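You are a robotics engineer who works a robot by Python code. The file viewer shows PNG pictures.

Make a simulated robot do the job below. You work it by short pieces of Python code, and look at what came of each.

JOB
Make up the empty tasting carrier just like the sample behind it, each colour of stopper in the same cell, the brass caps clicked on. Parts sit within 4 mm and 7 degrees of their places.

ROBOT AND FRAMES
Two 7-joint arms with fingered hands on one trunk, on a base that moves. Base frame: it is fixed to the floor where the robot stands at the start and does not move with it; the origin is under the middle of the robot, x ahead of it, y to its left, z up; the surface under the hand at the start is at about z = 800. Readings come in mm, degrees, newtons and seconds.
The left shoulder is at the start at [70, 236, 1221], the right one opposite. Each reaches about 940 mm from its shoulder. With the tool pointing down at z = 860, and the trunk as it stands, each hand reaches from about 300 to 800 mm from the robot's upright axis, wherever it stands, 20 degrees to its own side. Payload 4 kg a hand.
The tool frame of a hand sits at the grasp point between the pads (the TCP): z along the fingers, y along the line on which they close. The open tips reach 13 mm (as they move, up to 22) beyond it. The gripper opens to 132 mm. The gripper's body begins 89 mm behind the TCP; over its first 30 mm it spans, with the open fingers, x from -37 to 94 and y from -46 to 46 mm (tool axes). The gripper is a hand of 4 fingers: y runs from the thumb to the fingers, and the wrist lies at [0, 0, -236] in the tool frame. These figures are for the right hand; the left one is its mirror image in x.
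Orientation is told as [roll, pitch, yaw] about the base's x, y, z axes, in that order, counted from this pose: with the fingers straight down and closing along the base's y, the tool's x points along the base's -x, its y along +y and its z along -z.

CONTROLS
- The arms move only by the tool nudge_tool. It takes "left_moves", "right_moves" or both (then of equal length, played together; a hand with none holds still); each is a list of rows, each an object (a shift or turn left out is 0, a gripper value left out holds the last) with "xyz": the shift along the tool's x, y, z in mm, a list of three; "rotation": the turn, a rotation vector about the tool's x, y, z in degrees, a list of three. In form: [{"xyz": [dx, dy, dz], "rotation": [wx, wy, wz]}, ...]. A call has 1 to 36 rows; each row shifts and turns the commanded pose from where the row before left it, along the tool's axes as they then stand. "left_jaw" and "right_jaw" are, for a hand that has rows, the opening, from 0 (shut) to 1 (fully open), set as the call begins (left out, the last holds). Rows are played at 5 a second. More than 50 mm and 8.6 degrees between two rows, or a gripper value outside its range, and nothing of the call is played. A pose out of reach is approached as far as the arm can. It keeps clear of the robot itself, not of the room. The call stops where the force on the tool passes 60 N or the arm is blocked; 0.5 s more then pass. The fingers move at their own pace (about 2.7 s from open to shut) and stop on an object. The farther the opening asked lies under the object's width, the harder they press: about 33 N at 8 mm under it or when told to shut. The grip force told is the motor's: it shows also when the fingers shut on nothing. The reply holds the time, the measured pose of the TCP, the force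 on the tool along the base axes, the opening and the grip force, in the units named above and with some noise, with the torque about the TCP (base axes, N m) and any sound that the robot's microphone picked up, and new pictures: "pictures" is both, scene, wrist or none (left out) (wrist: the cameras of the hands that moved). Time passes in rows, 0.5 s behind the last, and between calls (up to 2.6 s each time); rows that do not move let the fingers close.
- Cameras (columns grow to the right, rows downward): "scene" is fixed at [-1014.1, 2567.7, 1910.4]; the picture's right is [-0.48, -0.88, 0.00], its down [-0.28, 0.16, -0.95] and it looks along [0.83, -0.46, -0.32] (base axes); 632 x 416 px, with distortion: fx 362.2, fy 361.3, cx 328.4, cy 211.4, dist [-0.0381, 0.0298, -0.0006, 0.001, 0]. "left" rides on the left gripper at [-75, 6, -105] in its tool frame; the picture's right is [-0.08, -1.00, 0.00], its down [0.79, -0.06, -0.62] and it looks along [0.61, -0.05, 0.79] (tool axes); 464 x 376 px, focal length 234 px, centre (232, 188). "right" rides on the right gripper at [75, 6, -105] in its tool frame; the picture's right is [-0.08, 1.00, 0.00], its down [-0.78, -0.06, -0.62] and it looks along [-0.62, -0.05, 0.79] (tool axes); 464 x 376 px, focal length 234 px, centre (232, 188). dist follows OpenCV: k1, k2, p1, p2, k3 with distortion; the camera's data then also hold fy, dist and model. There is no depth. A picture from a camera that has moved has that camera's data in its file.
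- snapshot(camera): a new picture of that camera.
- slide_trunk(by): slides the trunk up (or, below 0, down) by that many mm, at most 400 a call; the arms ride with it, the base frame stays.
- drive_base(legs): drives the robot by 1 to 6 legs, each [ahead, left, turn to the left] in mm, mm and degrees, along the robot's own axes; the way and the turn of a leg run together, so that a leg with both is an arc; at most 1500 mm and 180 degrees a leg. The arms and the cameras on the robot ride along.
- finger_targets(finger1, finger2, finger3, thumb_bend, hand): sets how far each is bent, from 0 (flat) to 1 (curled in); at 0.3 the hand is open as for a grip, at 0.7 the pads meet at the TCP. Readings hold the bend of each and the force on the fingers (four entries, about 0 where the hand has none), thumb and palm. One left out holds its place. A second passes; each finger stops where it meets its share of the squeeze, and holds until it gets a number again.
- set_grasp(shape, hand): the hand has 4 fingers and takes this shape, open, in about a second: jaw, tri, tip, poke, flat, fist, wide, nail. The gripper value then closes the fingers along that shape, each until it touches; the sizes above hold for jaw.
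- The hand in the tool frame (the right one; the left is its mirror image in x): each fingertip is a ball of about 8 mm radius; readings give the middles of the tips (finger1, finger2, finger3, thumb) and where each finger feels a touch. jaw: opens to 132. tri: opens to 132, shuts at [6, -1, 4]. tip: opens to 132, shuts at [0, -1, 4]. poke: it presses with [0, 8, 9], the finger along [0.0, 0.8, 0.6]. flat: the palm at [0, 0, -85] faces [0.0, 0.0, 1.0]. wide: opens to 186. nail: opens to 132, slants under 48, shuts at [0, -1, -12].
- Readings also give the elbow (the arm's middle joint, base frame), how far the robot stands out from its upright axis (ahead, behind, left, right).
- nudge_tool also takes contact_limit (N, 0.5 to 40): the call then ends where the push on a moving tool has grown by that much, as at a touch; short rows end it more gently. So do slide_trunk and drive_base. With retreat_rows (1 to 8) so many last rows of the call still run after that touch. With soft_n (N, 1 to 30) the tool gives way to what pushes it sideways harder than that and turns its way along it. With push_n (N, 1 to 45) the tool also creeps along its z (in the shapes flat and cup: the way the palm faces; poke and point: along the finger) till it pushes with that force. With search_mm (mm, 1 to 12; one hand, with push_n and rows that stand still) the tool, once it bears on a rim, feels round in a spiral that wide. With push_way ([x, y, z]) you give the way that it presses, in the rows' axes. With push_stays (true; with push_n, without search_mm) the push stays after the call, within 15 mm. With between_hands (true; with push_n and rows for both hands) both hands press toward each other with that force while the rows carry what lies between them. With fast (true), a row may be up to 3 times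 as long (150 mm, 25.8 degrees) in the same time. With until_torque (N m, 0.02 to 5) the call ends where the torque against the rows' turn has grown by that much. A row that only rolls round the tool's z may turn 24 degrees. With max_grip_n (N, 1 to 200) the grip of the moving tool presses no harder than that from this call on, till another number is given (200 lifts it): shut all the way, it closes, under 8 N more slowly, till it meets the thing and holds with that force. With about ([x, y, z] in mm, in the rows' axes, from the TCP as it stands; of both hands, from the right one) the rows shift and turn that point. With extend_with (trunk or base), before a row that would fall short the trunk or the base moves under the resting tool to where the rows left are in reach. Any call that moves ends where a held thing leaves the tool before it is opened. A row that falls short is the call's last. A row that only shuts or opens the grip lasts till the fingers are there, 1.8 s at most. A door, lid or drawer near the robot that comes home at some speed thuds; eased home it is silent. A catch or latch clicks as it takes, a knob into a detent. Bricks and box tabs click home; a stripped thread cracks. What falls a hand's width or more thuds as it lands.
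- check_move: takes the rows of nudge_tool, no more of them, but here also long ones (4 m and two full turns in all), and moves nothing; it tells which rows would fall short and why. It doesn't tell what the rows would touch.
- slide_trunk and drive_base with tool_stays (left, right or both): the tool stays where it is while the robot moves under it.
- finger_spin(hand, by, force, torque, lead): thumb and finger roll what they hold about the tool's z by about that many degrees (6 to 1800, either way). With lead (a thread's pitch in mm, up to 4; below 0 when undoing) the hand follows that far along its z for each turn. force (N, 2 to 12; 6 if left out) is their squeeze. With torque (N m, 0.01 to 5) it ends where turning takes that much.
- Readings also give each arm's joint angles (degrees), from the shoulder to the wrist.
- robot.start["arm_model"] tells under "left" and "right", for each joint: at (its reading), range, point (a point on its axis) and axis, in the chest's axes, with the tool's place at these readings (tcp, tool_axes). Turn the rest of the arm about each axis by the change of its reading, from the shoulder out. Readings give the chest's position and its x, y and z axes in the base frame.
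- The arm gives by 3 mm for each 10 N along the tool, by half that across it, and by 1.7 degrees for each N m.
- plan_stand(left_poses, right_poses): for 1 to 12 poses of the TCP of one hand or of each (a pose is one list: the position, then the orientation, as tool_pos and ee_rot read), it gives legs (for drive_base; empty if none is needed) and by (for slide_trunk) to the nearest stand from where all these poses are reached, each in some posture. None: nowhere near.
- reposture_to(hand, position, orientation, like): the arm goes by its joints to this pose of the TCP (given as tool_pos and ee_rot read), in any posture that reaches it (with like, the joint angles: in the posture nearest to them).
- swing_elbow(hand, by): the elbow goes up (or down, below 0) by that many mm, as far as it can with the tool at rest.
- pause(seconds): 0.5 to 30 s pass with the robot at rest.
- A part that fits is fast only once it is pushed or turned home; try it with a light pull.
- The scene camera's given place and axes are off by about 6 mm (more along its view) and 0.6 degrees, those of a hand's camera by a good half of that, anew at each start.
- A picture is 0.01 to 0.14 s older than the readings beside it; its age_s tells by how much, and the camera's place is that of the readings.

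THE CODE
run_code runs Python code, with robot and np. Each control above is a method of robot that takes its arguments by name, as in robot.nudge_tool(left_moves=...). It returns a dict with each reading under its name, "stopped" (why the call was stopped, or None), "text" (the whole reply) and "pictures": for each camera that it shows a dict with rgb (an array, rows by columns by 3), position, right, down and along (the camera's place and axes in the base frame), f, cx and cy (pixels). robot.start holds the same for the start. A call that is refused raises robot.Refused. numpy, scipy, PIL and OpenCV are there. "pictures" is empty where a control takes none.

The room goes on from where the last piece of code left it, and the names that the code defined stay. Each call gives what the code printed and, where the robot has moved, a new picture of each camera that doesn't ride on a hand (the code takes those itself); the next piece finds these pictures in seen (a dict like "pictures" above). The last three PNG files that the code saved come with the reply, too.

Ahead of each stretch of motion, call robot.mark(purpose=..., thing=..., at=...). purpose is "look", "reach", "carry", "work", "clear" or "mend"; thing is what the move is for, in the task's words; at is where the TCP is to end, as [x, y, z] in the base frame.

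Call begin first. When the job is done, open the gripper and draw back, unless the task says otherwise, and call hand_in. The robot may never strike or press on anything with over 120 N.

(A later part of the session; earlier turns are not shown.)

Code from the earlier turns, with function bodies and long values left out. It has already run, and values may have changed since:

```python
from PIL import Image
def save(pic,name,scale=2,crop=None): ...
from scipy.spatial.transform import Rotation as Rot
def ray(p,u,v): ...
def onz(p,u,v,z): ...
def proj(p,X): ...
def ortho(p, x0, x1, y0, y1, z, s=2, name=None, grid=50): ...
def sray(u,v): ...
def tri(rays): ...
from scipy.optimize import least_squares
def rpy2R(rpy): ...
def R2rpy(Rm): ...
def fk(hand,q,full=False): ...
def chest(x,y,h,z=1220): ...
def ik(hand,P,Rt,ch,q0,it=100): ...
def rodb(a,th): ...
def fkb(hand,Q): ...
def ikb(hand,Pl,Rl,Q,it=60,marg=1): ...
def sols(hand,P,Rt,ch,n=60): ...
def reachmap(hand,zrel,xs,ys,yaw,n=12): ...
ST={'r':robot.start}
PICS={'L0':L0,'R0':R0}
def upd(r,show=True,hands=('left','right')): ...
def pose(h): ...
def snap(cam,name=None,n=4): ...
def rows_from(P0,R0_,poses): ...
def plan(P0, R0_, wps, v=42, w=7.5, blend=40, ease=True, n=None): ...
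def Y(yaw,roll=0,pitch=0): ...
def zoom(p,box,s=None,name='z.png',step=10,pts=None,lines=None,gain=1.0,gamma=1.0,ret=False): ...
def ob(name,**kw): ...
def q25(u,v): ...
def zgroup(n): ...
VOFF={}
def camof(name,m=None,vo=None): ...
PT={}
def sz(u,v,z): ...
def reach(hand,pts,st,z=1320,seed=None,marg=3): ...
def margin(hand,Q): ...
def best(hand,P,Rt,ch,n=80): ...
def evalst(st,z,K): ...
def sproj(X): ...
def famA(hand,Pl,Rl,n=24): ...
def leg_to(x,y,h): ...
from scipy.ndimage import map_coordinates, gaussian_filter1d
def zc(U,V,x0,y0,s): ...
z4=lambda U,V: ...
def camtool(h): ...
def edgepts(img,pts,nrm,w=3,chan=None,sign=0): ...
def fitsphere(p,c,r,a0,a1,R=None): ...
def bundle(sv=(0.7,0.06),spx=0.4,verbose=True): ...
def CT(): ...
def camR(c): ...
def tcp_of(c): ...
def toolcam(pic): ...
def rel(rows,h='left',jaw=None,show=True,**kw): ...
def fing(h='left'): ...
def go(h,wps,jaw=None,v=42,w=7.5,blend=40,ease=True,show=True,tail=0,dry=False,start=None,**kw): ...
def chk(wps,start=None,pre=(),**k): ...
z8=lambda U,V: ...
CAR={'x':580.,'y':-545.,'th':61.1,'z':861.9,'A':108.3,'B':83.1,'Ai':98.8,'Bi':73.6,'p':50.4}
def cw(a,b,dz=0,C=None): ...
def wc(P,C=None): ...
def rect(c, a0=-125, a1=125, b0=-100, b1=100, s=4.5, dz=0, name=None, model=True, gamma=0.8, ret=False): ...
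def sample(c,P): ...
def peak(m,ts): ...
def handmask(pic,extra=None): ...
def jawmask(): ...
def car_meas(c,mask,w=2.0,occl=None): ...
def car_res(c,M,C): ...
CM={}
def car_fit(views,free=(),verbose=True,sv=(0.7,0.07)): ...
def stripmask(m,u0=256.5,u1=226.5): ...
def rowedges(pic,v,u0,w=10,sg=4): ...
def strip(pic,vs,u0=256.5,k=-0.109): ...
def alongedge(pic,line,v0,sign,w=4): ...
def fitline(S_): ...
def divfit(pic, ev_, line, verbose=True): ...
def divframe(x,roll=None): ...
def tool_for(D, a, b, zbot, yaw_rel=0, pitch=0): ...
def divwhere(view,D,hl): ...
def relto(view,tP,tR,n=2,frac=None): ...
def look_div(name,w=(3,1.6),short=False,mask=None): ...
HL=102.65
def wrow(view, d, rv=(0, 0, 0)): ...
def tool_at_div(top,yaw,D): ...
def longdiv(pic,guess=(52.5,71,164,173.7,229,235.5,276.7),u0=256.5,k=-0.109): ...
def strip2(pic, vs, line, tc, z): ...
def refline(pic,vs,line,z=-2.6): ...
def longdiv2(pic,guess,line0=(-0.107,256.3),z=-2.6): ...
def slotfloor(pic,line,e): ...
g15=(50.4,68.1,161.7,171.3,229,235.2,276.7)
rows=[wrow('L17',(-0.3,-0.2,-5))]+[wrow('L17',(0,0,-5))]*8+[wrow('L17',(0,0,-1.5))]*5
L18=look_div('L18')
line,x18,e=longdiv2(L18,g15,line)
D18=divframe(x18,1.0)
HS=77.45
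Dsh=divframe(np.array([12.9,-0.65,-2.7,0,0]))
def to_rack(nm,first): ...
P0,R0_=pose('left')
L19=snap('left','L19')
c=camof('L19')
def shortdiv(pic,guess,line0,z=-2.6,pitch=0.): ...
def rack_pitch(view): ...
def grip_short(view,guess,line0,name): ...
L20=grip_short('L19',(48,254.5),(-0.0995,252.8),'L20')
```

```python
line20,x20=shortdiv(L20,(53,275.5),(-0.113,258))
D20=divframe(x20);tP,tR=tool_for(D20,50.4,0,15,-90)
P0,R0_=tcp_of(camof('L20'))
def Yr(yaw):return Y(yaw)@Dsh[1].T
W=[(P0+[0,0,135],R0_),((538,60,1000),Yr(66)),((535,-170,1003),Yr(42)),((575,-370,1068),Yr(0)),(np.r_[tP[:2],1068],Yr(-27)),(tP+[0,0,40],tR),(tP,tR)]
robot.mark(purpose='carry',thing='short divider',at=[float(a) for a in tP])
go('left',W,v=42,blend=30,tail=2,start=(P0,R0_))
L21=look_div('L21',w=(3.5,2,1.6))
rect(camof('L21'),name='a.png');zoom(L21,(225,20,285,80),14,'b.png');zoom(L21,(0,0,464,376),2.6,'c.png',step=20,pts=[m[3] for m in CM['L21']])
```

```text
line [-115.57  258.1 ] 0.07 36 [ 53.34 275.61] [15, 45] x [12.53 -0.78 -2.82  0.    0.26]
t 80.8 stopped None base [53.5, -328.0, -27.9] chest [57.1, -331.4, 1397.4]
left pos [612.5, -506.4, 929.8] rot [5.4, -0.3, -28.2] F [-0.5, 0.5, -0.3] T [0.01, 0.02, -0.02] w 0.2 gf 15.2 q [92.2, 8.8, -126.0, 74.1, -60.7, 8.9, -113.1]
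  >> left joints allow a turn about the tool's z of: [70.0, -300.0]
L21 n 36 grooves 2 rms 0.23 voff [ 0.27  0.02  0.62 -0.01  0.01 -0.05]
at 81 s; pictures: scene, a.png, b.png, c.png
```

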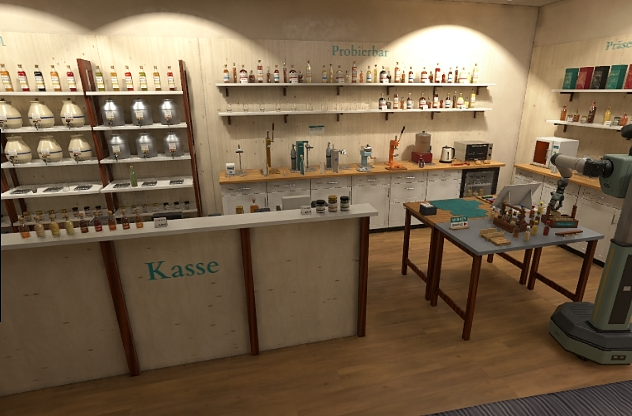

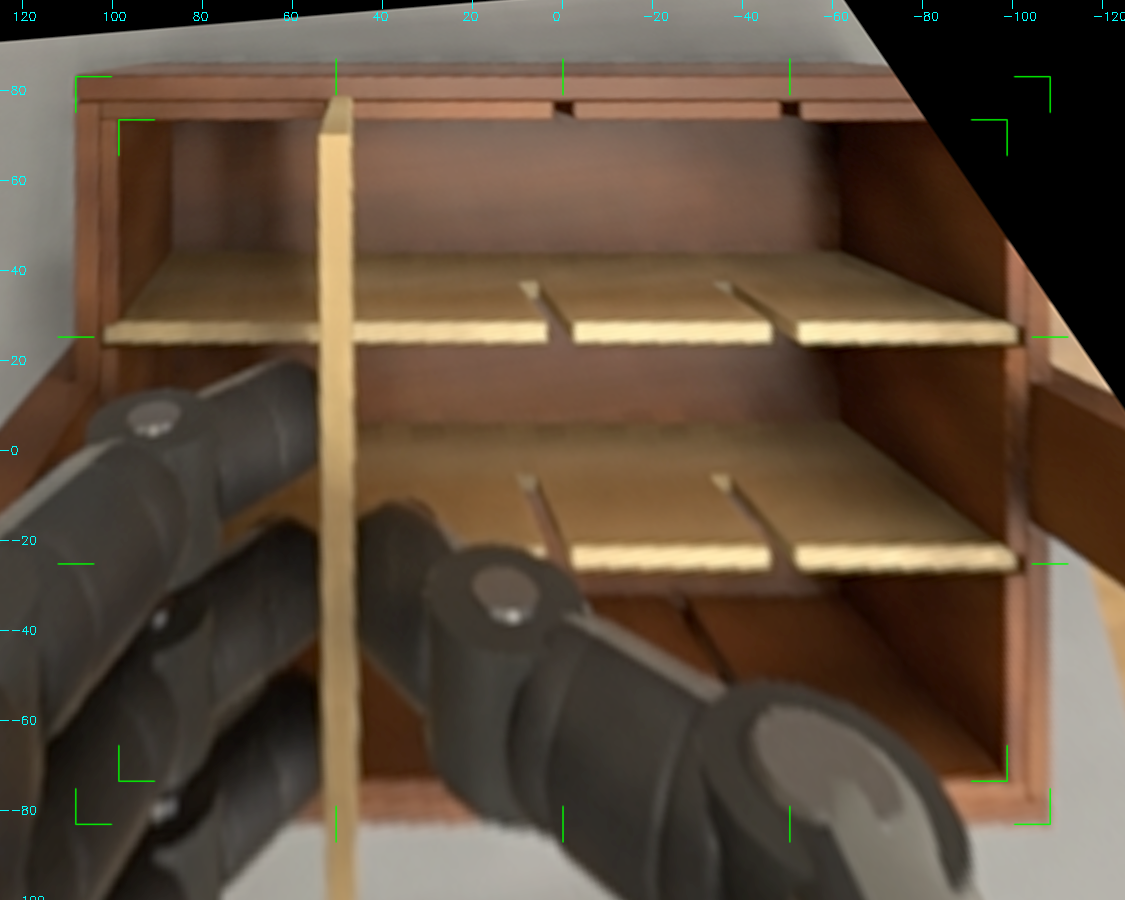

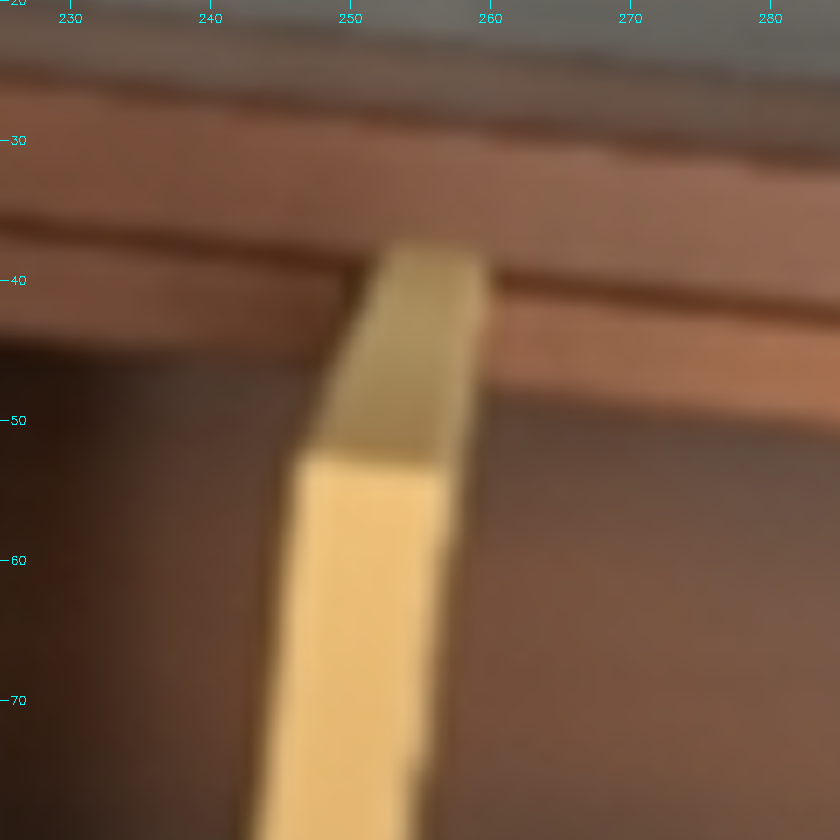

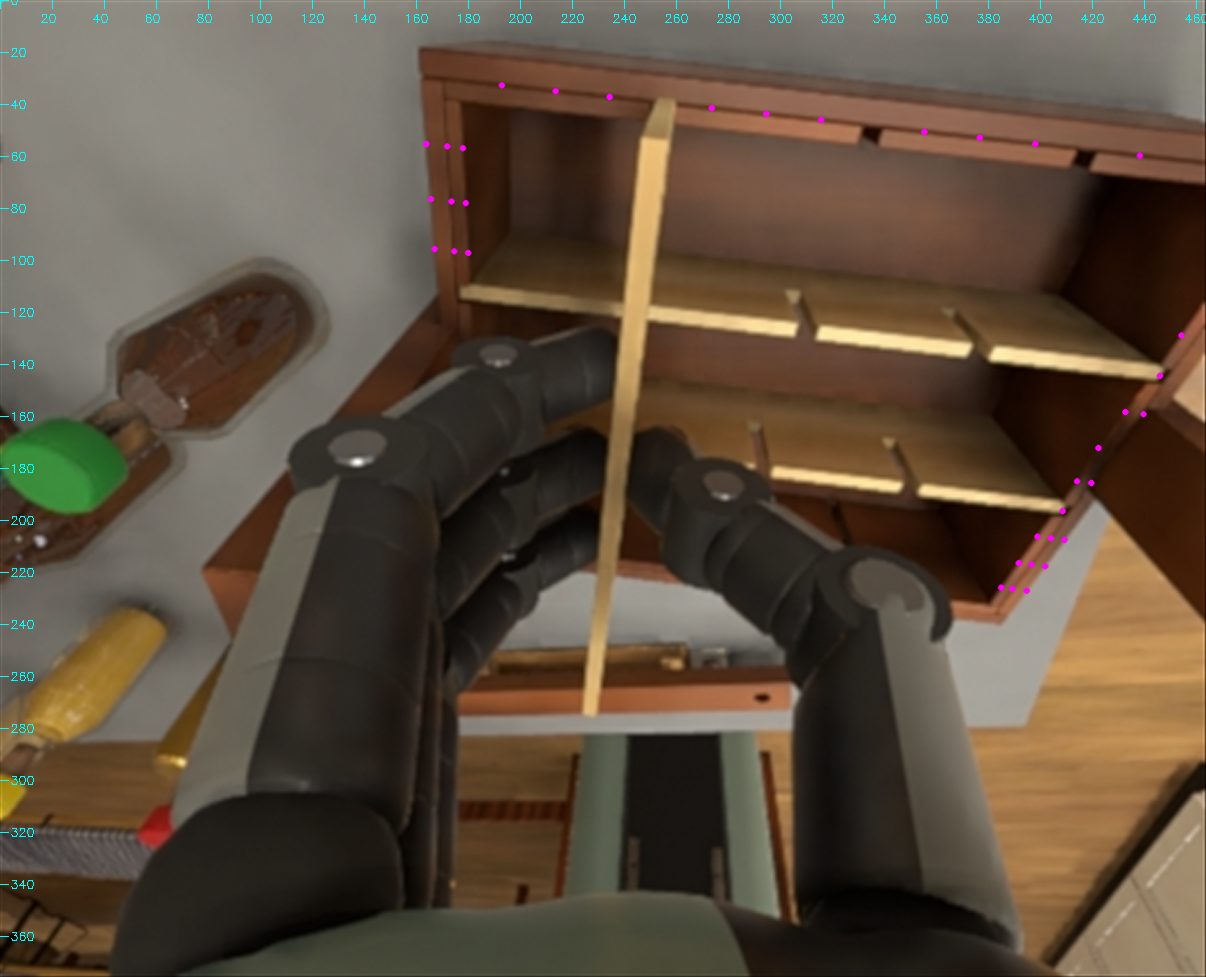

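```python
def leftedge(pic,vs,line,z=-2.7,w=1.8,off=None):
    tc=toolcam(pic);g=pic['rgb'].astype(float);out=[]
    for i,v in enumerate(vs):
        uc=np.polyval(line,v);P=onz(tc,uc,v,z);ul=proj(tc,P+[0,2,0])[0] if off is None else off[i]
        us=ul+np.arange(-w,w+.01,.1);pr=np.mean([map_coordinates(g[...,1],[np.full_like(us,v+o),us+o*(line[0] if off is None else -0.35)],order=3) for o in(-.7,0,.7)],0)
        a,st=peak(gaussian_filter1d(pr,3,order=1,mode='nearest')*10,us)
        if a is not None and st>6:out.append((a,v))
    return np.array(out)
def shortfit(pic,x0,roll0=1.0,gv=(53.3,275.6,37.3),pitch=None,verbose=True):
    tc=toolcam(pic);x=np.r_[x0[:5],roll0]
    for it in range(2):
        o,Rd=divframe(x,x[5]);uv=proj(tc,[o-HS*Rd[:,0],o+HS*Rd[:,0]]);line=np.polyfit(uv[:,1],uv[:,0],1)
        E=leftedge(pic,list(range(58,126,3))+list(range(218,272,3)),line)
        fl=proj(tc,[o-HS*Rd[:,0]+2*Rd[:,1],o-HS*Rd[:,0]+2*Rd[:,1]+50*Rd[:,2]]);vs=np.arange(gv[2]+2.5,gv[0]-2,1.5)
        F=leftedge(pic,vs,line,off=np.interp(vs,fl[::-1,1],fl[::-1,0]),w=2.2)
        v0=alongedge(pic,line,gv[0],1,4)[0];v1=alongedge(pic,line,gv[1],-1,4)[0];lb=line+[0,1.5];vb=alongedge(pic,lb,gv[2],1,3.5)[0]
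        def dist(p,a,b):
            d=(b-a)/np.linalg.norm(b-a);return (p-a)@np.array([d[1],-d[0]])
        def res(x):
            o,Rd=divframe(x,x[5]);n=o-HS*Rd[:,0];f=o+(HS+.1)*Rd[:,0]
            q=proj(tc,[n+2*Rd[:,1],f+2*Rd[:,1],n+2*Rd[:,1]+50*Rd[:,2],n,f,n+HB*Rd[:,2]])
            return np.r_[dist(E,q[0],q[1])/0.15,dist(F,q[0],q[2])/0.3 if len(F) else [],(q[3,1]-v0)/.15,(q[4,1]-v1)/.15,(q[5,1]-vb)/.25 if (vb and pitch is None) else 0,(x[3]-(x0[3] if pitch is None else pitch))/(0.4 if pitch is None else .01),(x[5]-roll0)/2]
        s=least_squares(res,x,loss='soft_l1');x=s.x
    if verbose:print('x',x,'n',len(E),len(F),'v',np.round([v0,v1,vb or 0],2),'res',s.fun[-5:-1].round(1),'rms',s.fun.std().round(2))
    return x
HB=52
x20f=shortfit(L20,x20,pitch=rack_pitch('L20'));o,Rd=divframe(x20f,x20f[5]);print([(h,proj(toolcam(L20),o-HS*Rd[:,0]+h*Rd[:,2])[1]) for h in(46,48,50,52,54)])
x21=shortfit(L21,x20f);D21=divframe(x21,x21[5]);divwhere('L21',D21,HS)
```

```text
x [12.42 -0.76 -3.26 -0.27  0.19  0.73] n 41 7 v [ 53.33 275.62  39.75] res [ 0. -0.  0. -0.] rms 0.79
[(46, np.float64(39.79182988585626)), (48, np.float64(39.3774045101224)), (50, np.float64(38.97308231665386)), (52, np.float64(38.578498299860456)), (54, np.float64(38.193304827390875))]
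x [12.28 -0.59 -3.47 -0.76  0.15  1.89] n 34 8 v [ 53.26 274.99  37.63] res [ 0.   0.   0.2 -1.2] rms 1.11
near bottom [49.13 80.21 15.14]
far bottom [ 47.97 -74.67  12.9 ]
top mid [50.08  1.98 67.99]
at 81 s; pictures: none, as the robot has not moved
```

```python
HB=55.5
x21=shortfit(L21,x20f);D21=divframe(x21,x21[5]);divwhere('L21',D21,HS)
tP,tR=tool_for(D21,50.4,0,3.5,-90)
rel(relto('L21',tP,tR,3)+[(0,0,0)],contact_limit=3)
L22=look_div('L22');x22=shortfit(L22,x21);D22=divframe(x22,x22[5]);divwhere('L22',D22,HS)
rect(camof('L22'),name='a.png');rect(camof('L22'),25,75,55,95,s=20,name='b.png')
```

```text
x [12.41 -0.63 -2.98 -0.46  0.17  1.8 ] n 34 8 v [ 53.26 274.99  37.62] res [ 0.1  0.   0.1 -0.5] rms 1.1
near bottom [49.25 79.81 14.24]
far bottom [ 48.07 -75.08  12.81]
top mid [50.1   1.85 67.51]
t 81.8 stopped None base [53.5, -327.9, -27.9] chest [57.1, -331.6, 1397.4]
left pos [612.0, -505.5, 920.0] rot [6.8, 0.4, -28.9] F [0.5, 1.0, 0.0] T [0.0, 0.01, 0.05] w 0.2 gf 15.0 q [91.0, 6.9, -127.0, 71.7, -61.2, 9.5, -114.0]
  >> left joints allow a turn about the tool's z of: [70.0, -300.0]
L22 n 34 grooves 1 rms 0.14 voff [ 0.48 -1.45 -0.27  0.    0.01 -0.05]
x [12.37 -0.61 -3.28 -0.5   0.14  1.88] n 36 8 v [ 53.28 275.25  37.56] res [ 0.1  0.   0.  -0.1] rms 1.08
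near bottom [49.92 77.49  3.36]
far bottom [ 50.41 -77.41   3.71]
top mid [50.24  0.17 57.53]
at 82 s; pictures: scene, a.png, b.png
```

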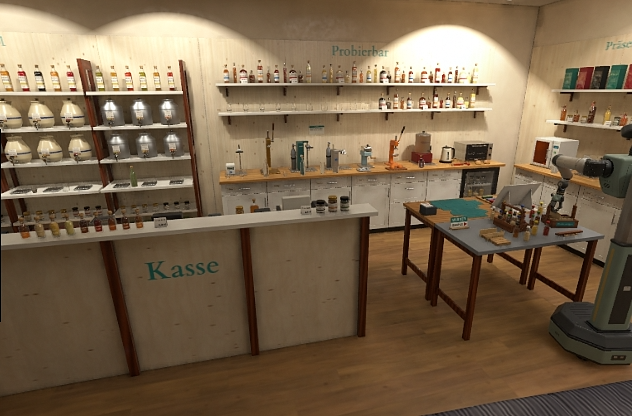

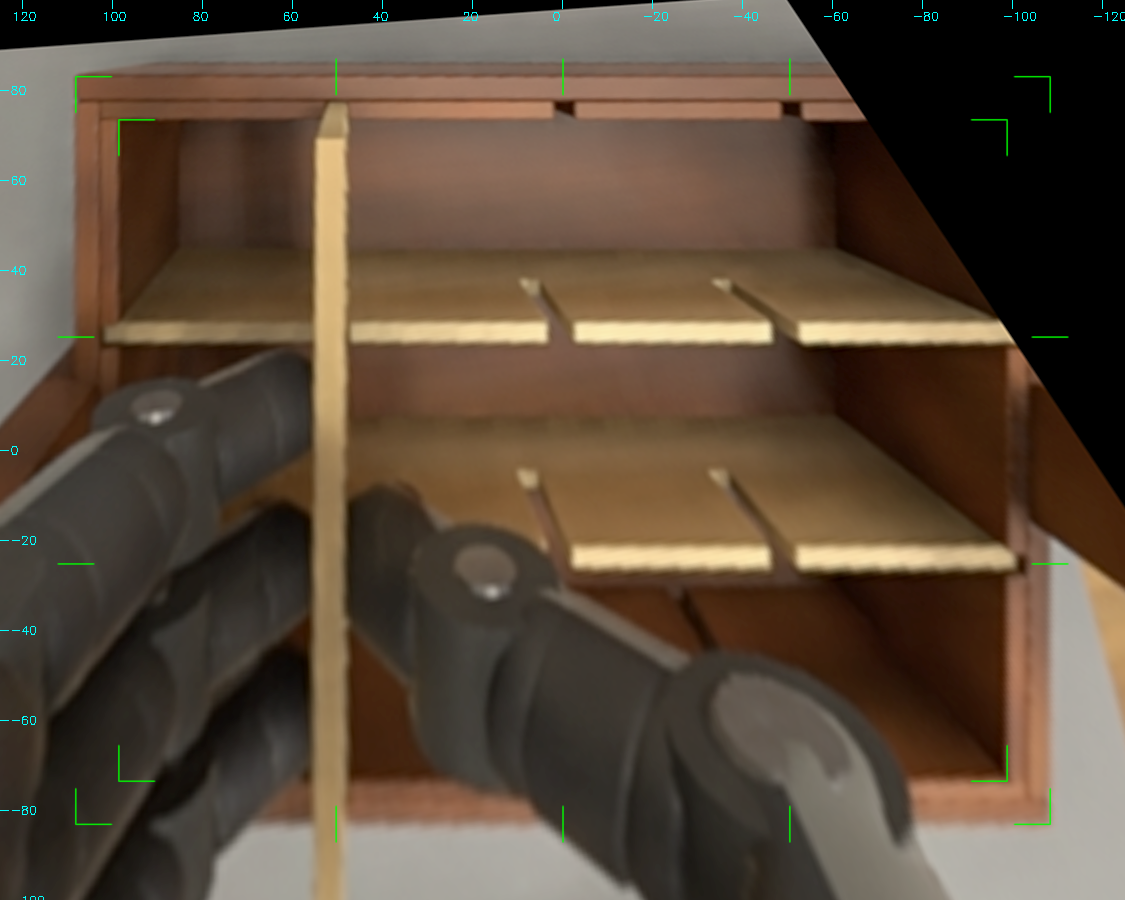

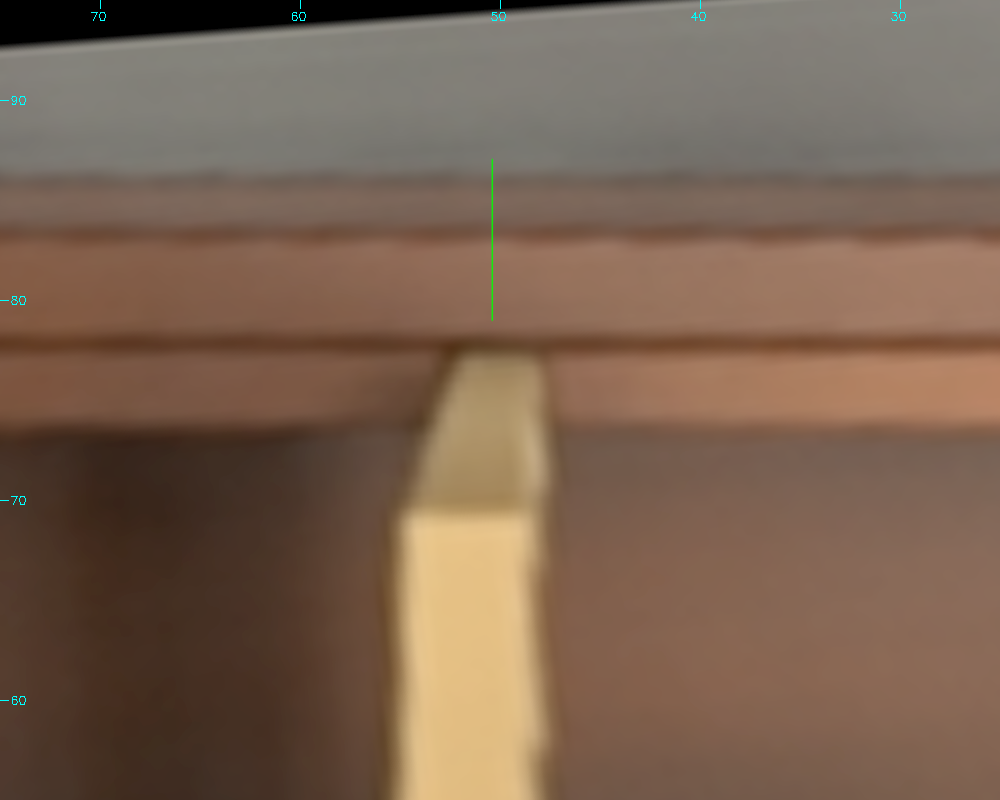

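```python
tP,tR=tool_for(D22,50.4,0,2.3,-90)
robot.mark(purpose='work',thing='short divider into its grooves',at=[612,-505,861])
rows=relto('L22',tP,tR,1)+[wrow('L22',(0,0,-1.5))]*5+[wrow('L22',(0,0,-3.5))]*11+[wrow('L22',(0,0,-2))]*7;print(np.round(rows[0],2))
rel(rows,contact_limit=3);fing()
L23=look_div('L23');x23=shortfit(L23,x22);D23=divframe(x23,x23[5]);divwhere('L23',D23,HS)
save(L23,'a.png',2.5)
```

```text
[ 0.15  0.06  1.22 -0.08 -0.11 -0.2 ]
t 87.3 stopped stopped in row 24 (left hand): the force on the tool changed by as much as was asked; the commanded pose now lies on the row's line, as far along as the tool got base [53.5, -327.9, -27.9] chest [56.8, -331.6, 1397.8]
left pos [612.9, -505.7, 860.0] rot [6.8, 0.4, -28.9] F [0.4, 0.2, 1.0] T [0.01, 0.01, -0.03] w 0.4 gf 15.0 q [82.5, 4.7, -126.4, 62.2, -59.4, 6.6, -118.7]
  >> left joints allow a turn about the tool's z of: [60.0, -320.0]
  >> stopped in row 24 (left hand): the force on the tool changed by as much as was asked; the commanded pose now lies on the row's line, as far along as the tool got
tips [[-22.6, 5.4, 5.9], [0.1, 7.5, 5.3], [23.5, 6.0, 4.6], [-0.1, -9.5, 3.1]] ff [6.1, 2.9, 5.9, 0.1, 15.1, 0.0] bend [0.71, 0.71, 0.71, 0.69]
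L23 n 34 grooves 1 rms 0.13 voff [ 0.49  0.28 -1.06 -0.03  0.02  0.09]
x [12.65 -0.51 -3.08 -0.55  0.19  0.9 ] n 41 0 v [ 54.06 275.12  37.83] res [-0.   0.   0.  -0.1] rms 1.24
near bottom [ 51.32  77.34 -56.28]
far bottom [ 51.99 -77.56 -56.09]
top mid [50.85 -0.05 -2.19]
at 87 s; pictures: scene, a.png
```

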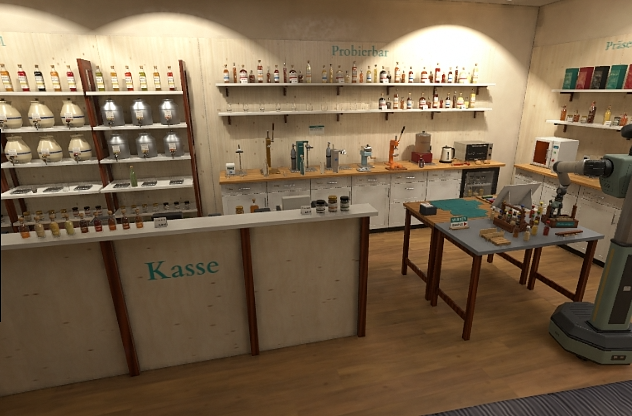

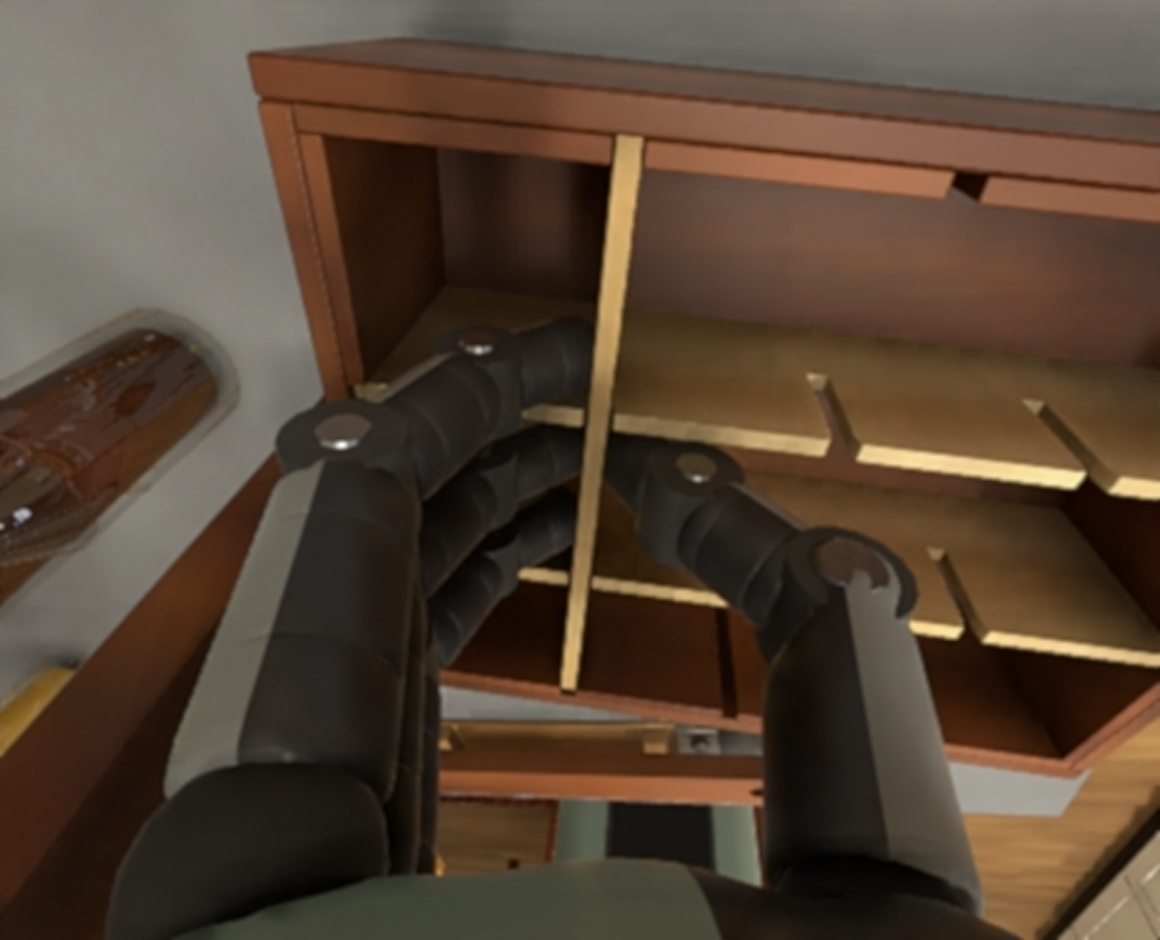

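```python
robot.mark(purpose='clear',thing='short divider',at=[612,-505,1030])
rel([(0,0,0)]*2,jaw=0.085,show=False)
P0,R0_=pose('left')
def to_rack(nm,first,ymid=70):
    ctr=(PT[nm+'a']+PT[nm+'b'])/2
    gP,gR=tool_at_div(np.r_[ctr[:2],862],76.2,Dsh)
    robot.mark(purpose='reach',thing='short divider',at=[float(a) for a in gP+[0,0,28]])
    W=first+[((540,-190,985),Y(ymid,3)),((560 if ctr[0]<650 else 575,60,965),Y(75,3)),(gP+[0,0,65],gR),(gP+[0,0,28],gR)]
    go('left',W,v=42,blend=35,tail=1,jaw=0.11)
to_rack('D3',[(P0+[0,0,60],R0_),(P0+[-6,-8,175],R0_),((565,-380,1035),Y(5,4))],50)
L24=snap('left','L24');c=camof('L24');uv=proj(c,[PT[k]+[0,0,1] for k in('D3b','D3a')]);print(uv)
zoom(L24,(0,0,464,376),2.6,'a.png',step=20,pts=uv)
```

```text
t 95.0 stopped None base [53.5, -328.0, -27.9] chest [56.4, -327.4, 1387.6]
left pos [618.2, 239.1, 889.3] rot [4.9, -0.3, 76.2] F [0.1, -0.3, -0.3] T [0.0, 0.03, 0.02] w 13.6 gf 0.1 q [75.8, 87.9, -121.7, 59.2, -53.3, 20.2, -98.0]
  >> left joints allow a turn about the tool's z of: [70.0, -270.0]
[[256.59  47.77]
 [232.51 246.46]]
at 95 s; pictures: scene, a.png
```

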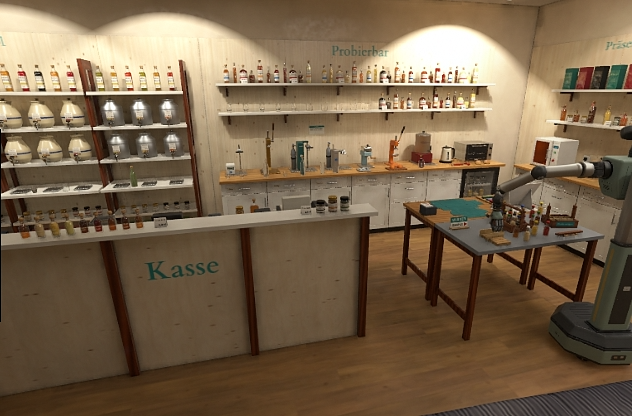

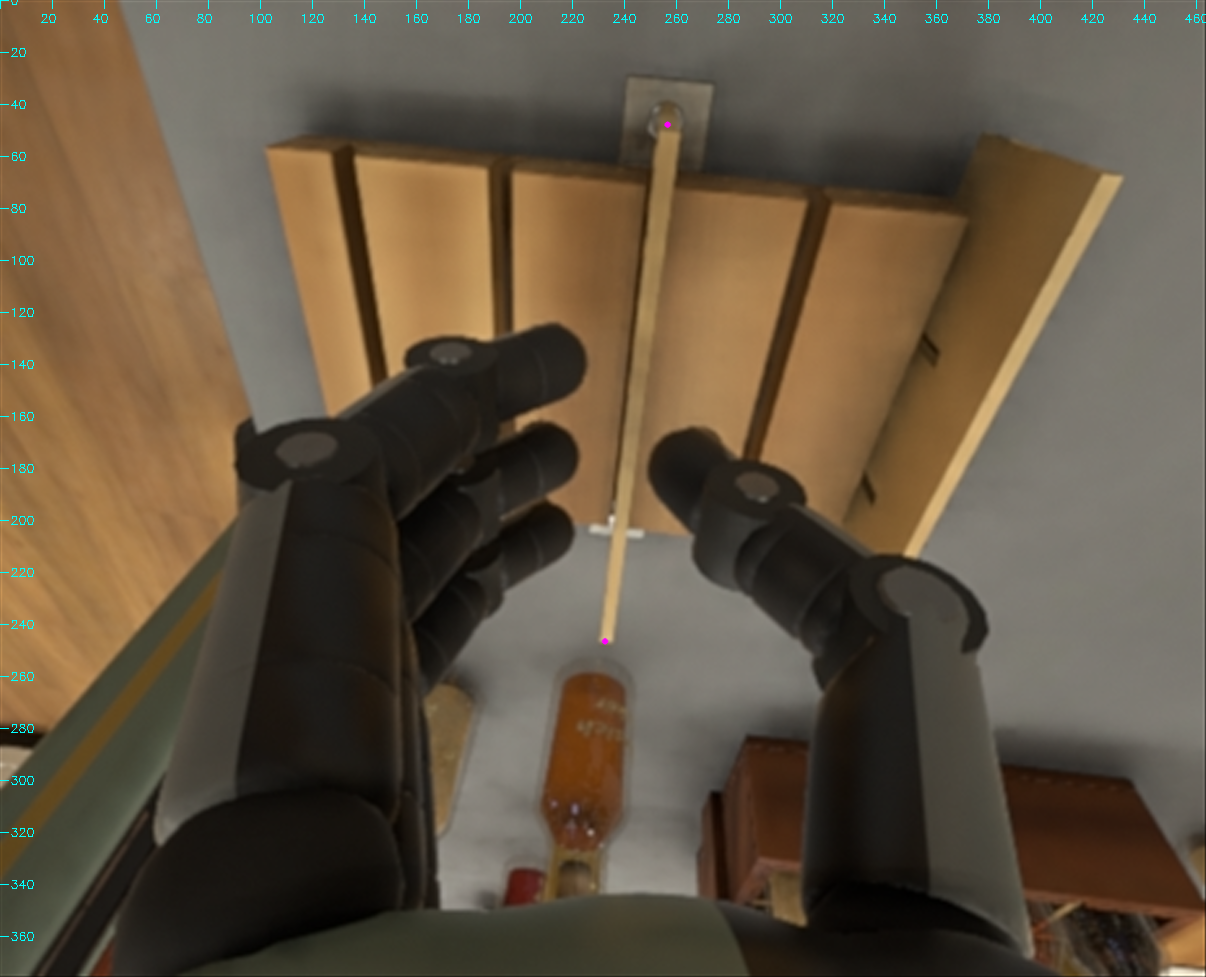

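```python
L25=grip_short('L24',(50,247.5),(-0.1195,262.5),'L25')
line25,x25=shortdiv(L25,(53,275.5),(-0.113,258))
assert abs(x25[0]-12.9)<3 and abs(x25[2]+2.7)<2.5
save(L25,'a.png',2)
```

```text
line [-122.52  263.22] 0.09 52 [ 50.46 246.81] [19, 44] x [15.32 -6.3  27.91  0.18  0.02]
[618.66 223.11 860.91] 76.19399832385201 [-0.24 -0.97  0.  ]
[ 2.38 -5.63 30.66  0.09  0.18  0.02]
None
t 98.5 stopped None base [53.5, -327.9, -27.9] chest [56.8, -327.4, 1387.6]
left pos [621.4, 233.4, 857.8] rot [4.9, -0.4, 76.2] F [-0.1, -0.5, -0.9] T [-0.01, -0.01, 0.04] w 0.1 gf 15.2 q [69.7, 83.6, -123.7, 56.8, -45.5, 23.7, -92.6]
  >> left joints allow a turn about the tool's z of: [80.0, -270.0]
tips [[-22.7, 5.9, 6.0], [-0.7, 7.4, 6.0], [23.6, 7.7, 5.3], [0.1, -10.0, 2.5]] ff [4.9, 4.1, 4.8, 0.0, 13.6, 0.1] bend [0.7, 0.71, 0.71, 0.69]
line [-111.87  257.56] 0.07 28 [ 48.5  275.88] [15, 45] x [10.76 -0.79 -4.12  0.    0.07]
at 99 s; pictures: scene, a.png
```

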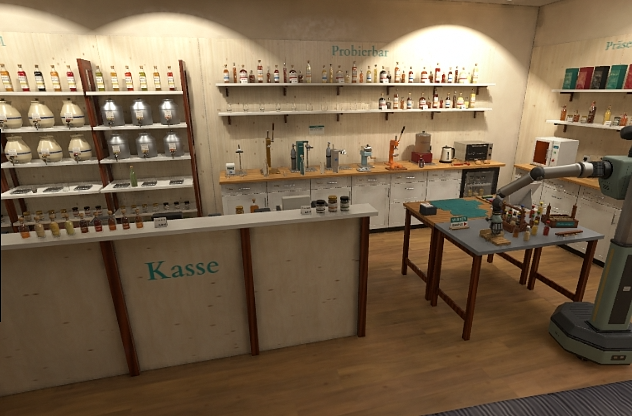

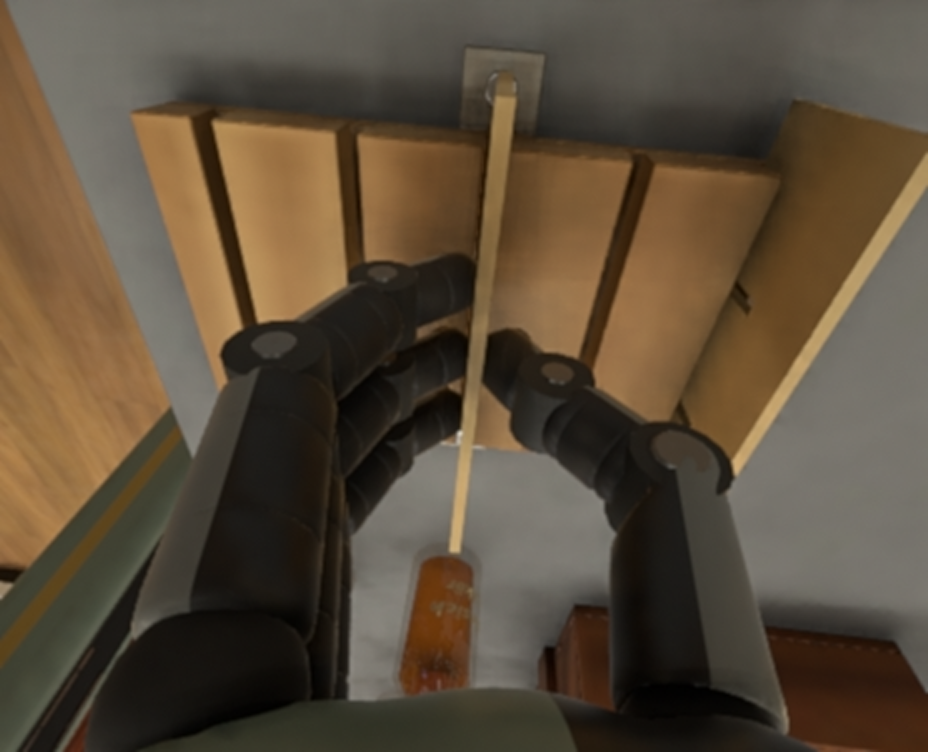

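```python
def carry_short(view,x,a,name,g):
    D=divframe(x,1.2);tP,tR=tool_for(D,a,0,16,90)
    P0,R0_=tcp_of(camof(view))
    W=[(P0+[0,0,135],R0_)]+([((600,120,1000),Yr(78))] if P0[0]>650 else [])+[((542,50,1000),Yr(80)),((530,-180,1003),Yr(92)),((545,-380,1068),Yr(122)),(np.r_[tP[:2],1068],Yr(149)),(tP+[0,0,40],tR),(tP,tR)]
    robot.mark(purpose='carry',thing='short divider',at=[float(a) for a in tP])
    go('left',W,v=42,blend=30,tail=2,start=(P0,R0_))
    p=look_div(name,w=(3.5,2,1.6));xx=shortfit(p,x,1.5,g);divwhere(name,divframe(xx,xx[5]),HS)
    rect(camof(name),name='a.png');zoom(p,(225,20,285,80),14,'b.png');return p,xx
g25=(48.5,275.9,34.5)
L26,x26=carry_short('L25',x25,0,'L26',g25)
```

```text
t 105.4 stopped None base [53.5, -328.0, -27.9] chest [56.4, -330.6, 1395.2]
left pos [565.9, -540.8, 934.5] rot [6.5, 0.0, 150.9] F [-0.1, -1.0, 0.1] T [0.03, 0.01, -0.01] w 0.1 gf 15.0 q [86.4, 16.7, -112.0, 81.4, -60.7, 2.5, 64.3]
  >> left joints allow a turn about the tool's z of: [250.0, -120.0]
L26 n 44 grooves 1 rms 0.39 voff [-1.08 -0.07  0.92  0.01  0.07  0.04]
x [10.66 -0.56 -5.39  0.22  0.16  0.95] n 37 7 v [ 48.54 277.64  35.52] res [ 0.1 -0.  -0.1  0.6] rms 0.83
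near bottom [ -1.09 -76.56  21.07]
far bottom [-1.76 78.34 22.41]
top mid [-1.17  0.42 75.74]
at 105 s; pictures: scene, a.png, b.png
```

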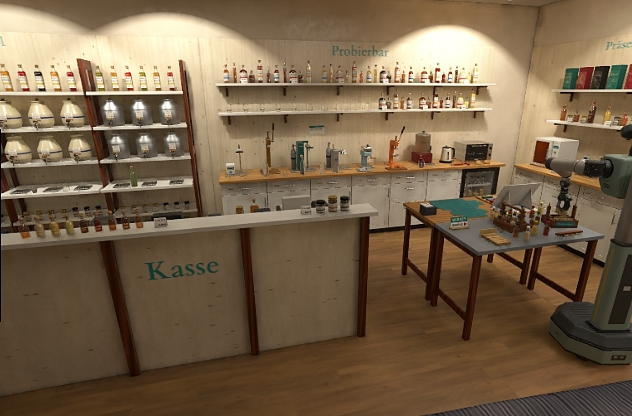

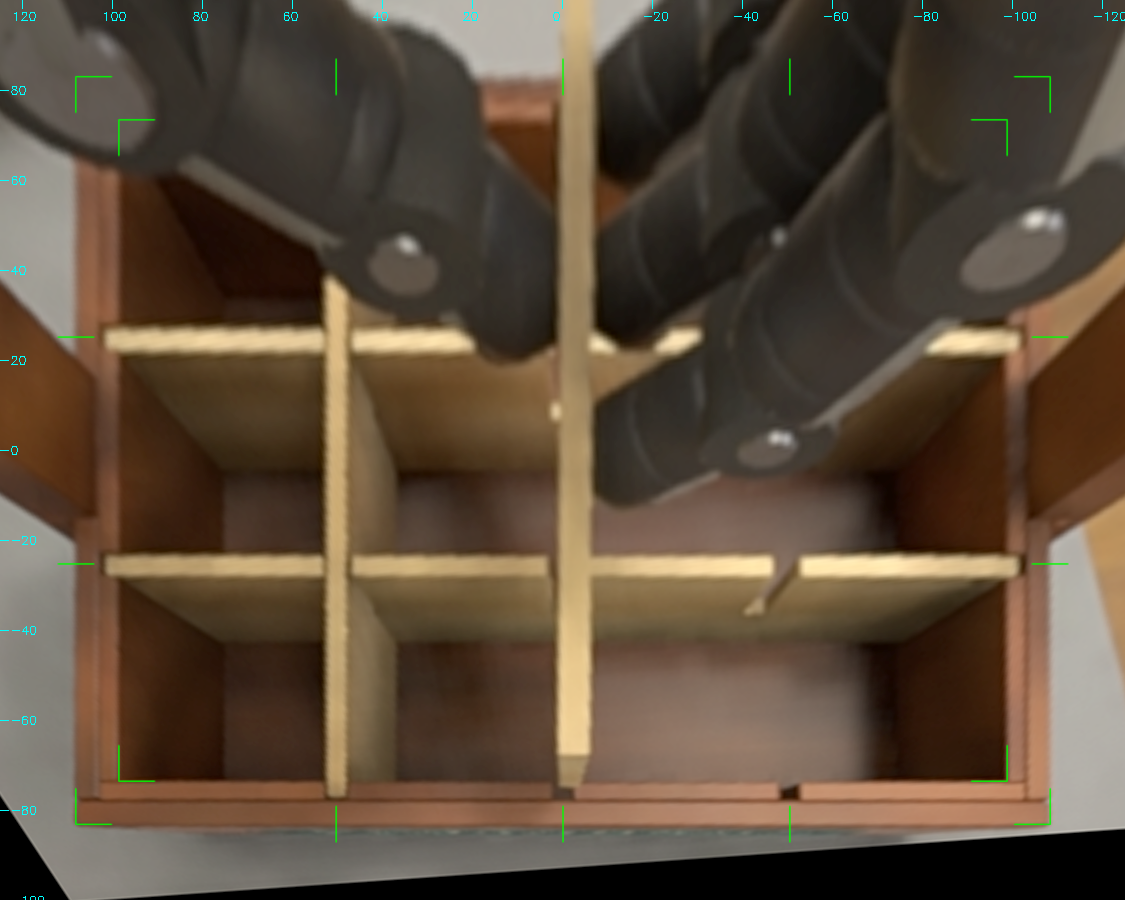

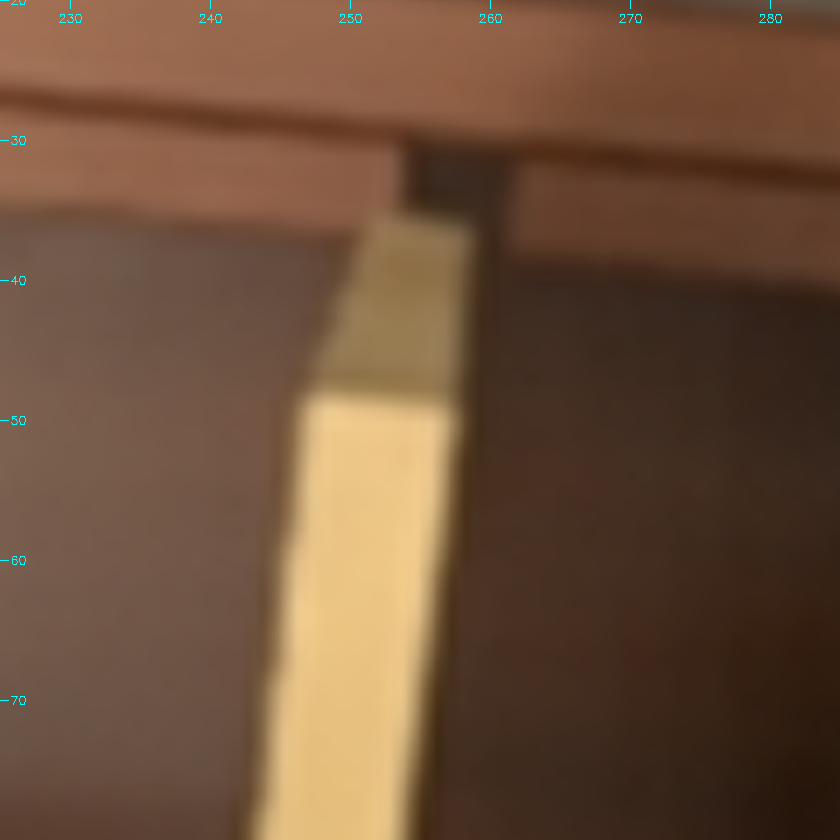

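```python
a=zoom(L25,(210,250,245,290),14,ret=True);b=zoom(L26,(210,250,245,290),14,ret=True);a2=zoom(L25,(235,22,270,62),14,ret=True);b2=zoom(L26,(235,22,270,62),14,ret=True)
Image.fromarray(np.vstack([np.hstack([a,b]),np.hstack([a2,b2])])).save('a.png')
car_fit(['L26'],(),sv=(2,0.1))
zoom(L26,(0,0,464,376),2.6,'c.png',step=20,pts=[m[3] for m in CM['L26']])
```

```text
L26 n 44 rms 0.39 voff [-1.08 -0.07  0.92  0.01  0.07  0.04] {(0, -1, 'A'): (3, 0.22), (0, -1, 'Am'): (4, -0.1), (0, -1, 'Ai'): (6, 0.04), (1, 0.5, 'p'): (1, 1.87), (0, 1, 'A'): (5, -0.04), (0, 1, 'Am'): (6, -0.03), (0, 1, 'Ai'): (8, 0.08), (1, -1, 'Bm'): (11, -0.06)}
at 105 s; pictures: a.png, c.png
```

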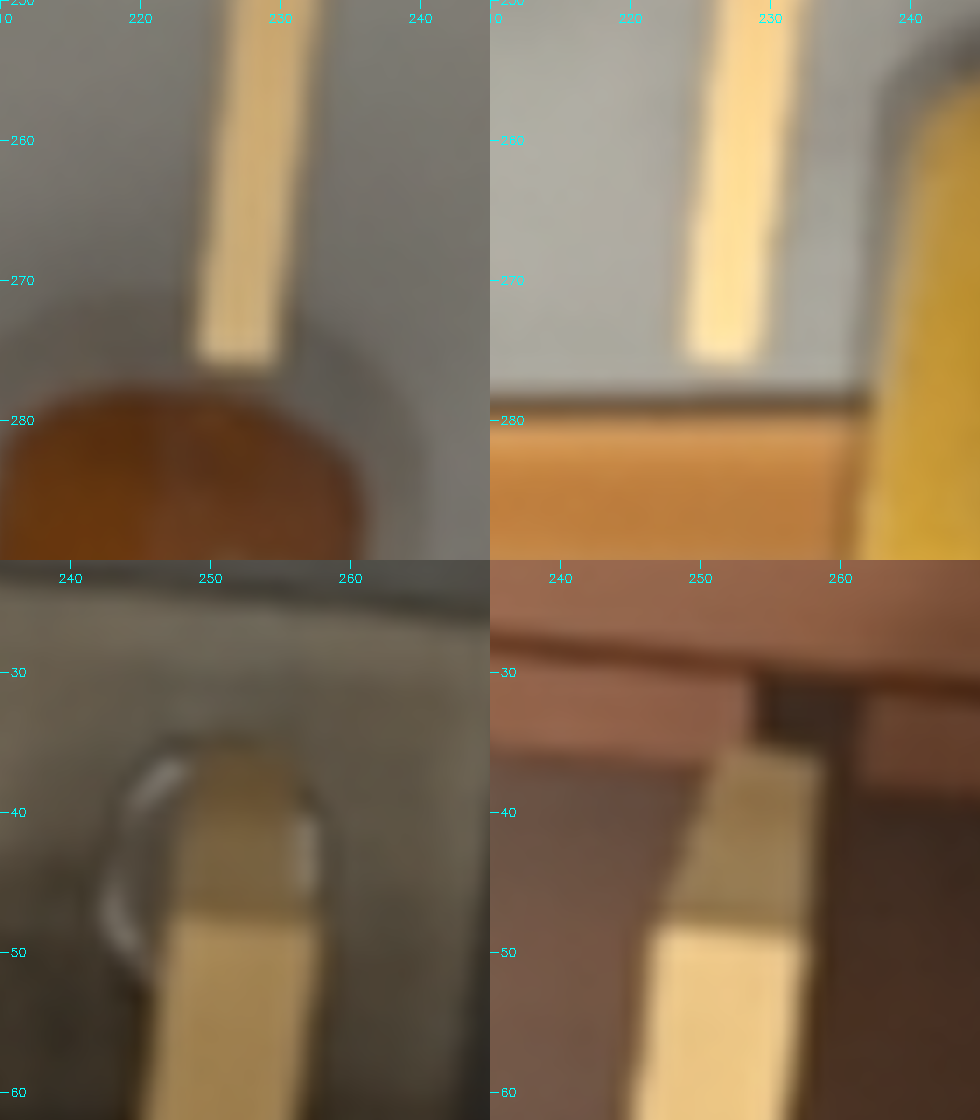

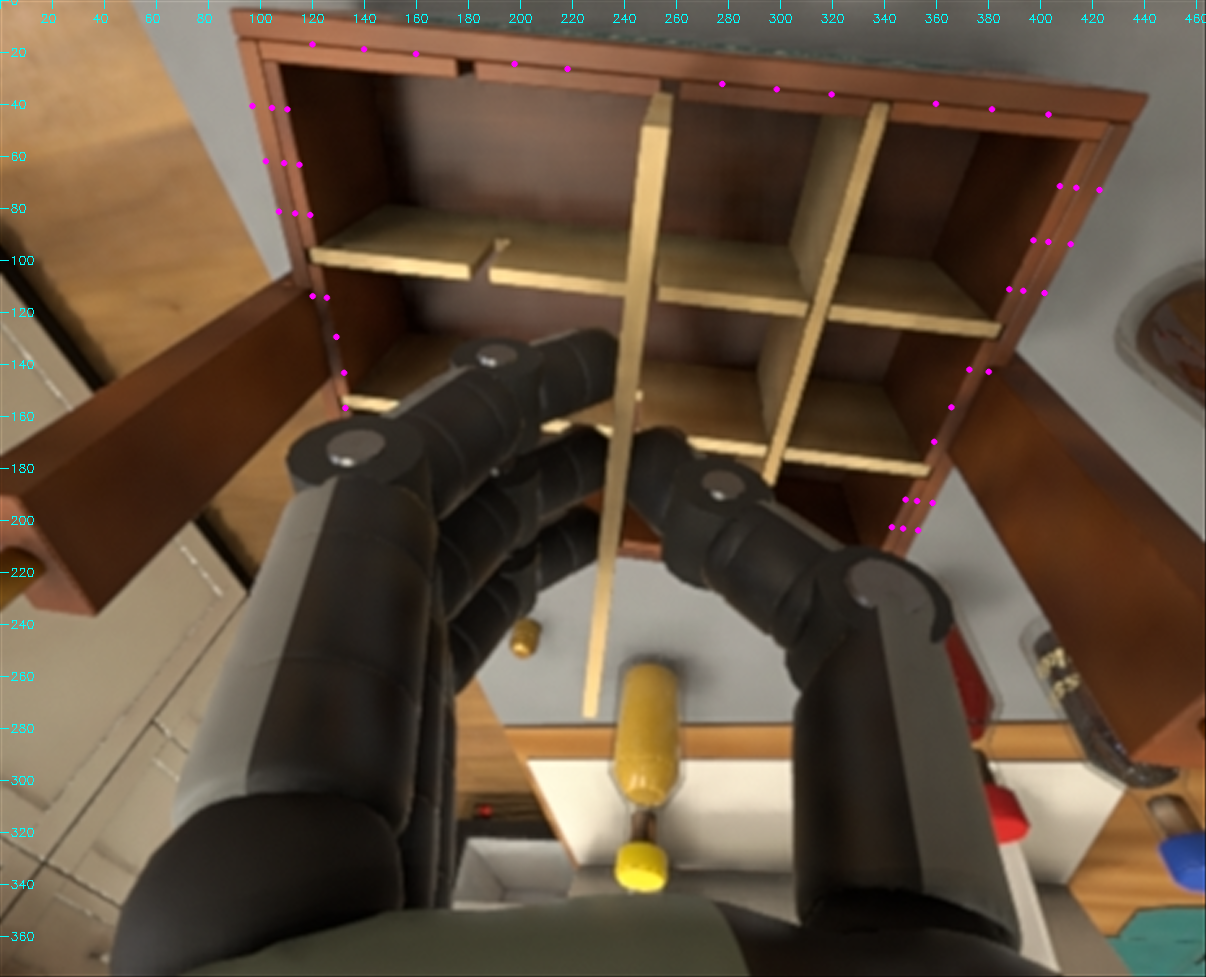

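```python
_ae=alongedge
def alongedge(pic,line,v0,sign,w=4):
    if v0>265:w=1.6
    return _ae(pic,line,v0,sign,w)
def look_div(name,w=(3,1.6),mask=None,pic=None,nop=True):
    p=snap('left',name) if pic is None else pic
    for a in w:
        M=car_meas(camof(name),stripmask(jawmask()) if mask is None else mask,a)
        CM[name]=[m for m in M if not(nop and m[2]=='p')];car_fit([name],(),verbose=False,sv=(2,0.1))
    e=car_res(camof(name),CM[name],CAR);print(name,'n',len(e),[sum(m[0]==k for m in CM[name]) for k in(0,1)],'rms',e.std().round(2),'voff',VOFF[name])
    return p
look_div('L26',pic=L26);g25=(48.5,275.8,35.5)
x26=shortfit(L26,x25,1.0,g25);D26=divframe(x26,x26[5]);divwhere('L26',D26,HS)
tP,tR=tool_for(D26,0,0,3.5,90)
rel(relto('L26',tP,tR,3)+[(0,0,0)],contact_limit=3)
L27=look_div('L27');x27=shortfit(L27,x26,1.0,g25);D27=divframe(x27,x27[5]);divwhere('L27',D27,HS)
rect(camof('L27'),name='a.png');rect(camof('L27'),-25,25,-95,-55,s=20,name='b.png')
```

```text
L26 n 43 [32, 11] rms 0.27 voff [-0.78 -0.05  0.88 -0.02  0.02 -0.03]
x [10.84 -0.67 -3.83  0.16  0.16  1.02] n 37 6 v [ 48.54 275.83  35.51] res [ 0.1 -0.  -0.1  0.4] rms 0.84
near bottom [ -1.03 -76.38  19.61]
far bottom [-1.63 78.51 20.85]
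top mid [-1.04  0.63 74.23]
t 106.4 stopped None base [53.5, -327.9, -27.9] chest [56.4, -330.9, 1395.2]
left pos [566.9, -539.5, 919.0] rot [6.4, 0.0, 151.6] F [0.0, 0.1, -1.2] T [-0.04, 0.0, 0.02] w 0.1 gf 15.2 q [84.5, 16.3, -112.6, 79.5, -59.5, 1.7, 63.6]
  >> left joints allow a turn about the tool's z of: [250.0, -120.0]
L27 n 42 [27, 15] rms 0.3 voff [-0.95 -0.12 -0.04 -0.04 -0.01  0.01]
x [10.92 -0.47 -3.57 -0.26  1.21  0.38] n 41 6 v [ 49.25 274.85  35.31] res [-0.1  0.   0.2 -1. ] rms 0.9
near bottom [  1.63 -77.     1.95]
far bottom [-0.55 77.89  2.  ]
top mid [ 0.57  0.43 55.97]
at 106 s; pictures: scene, a.png, b.png
```

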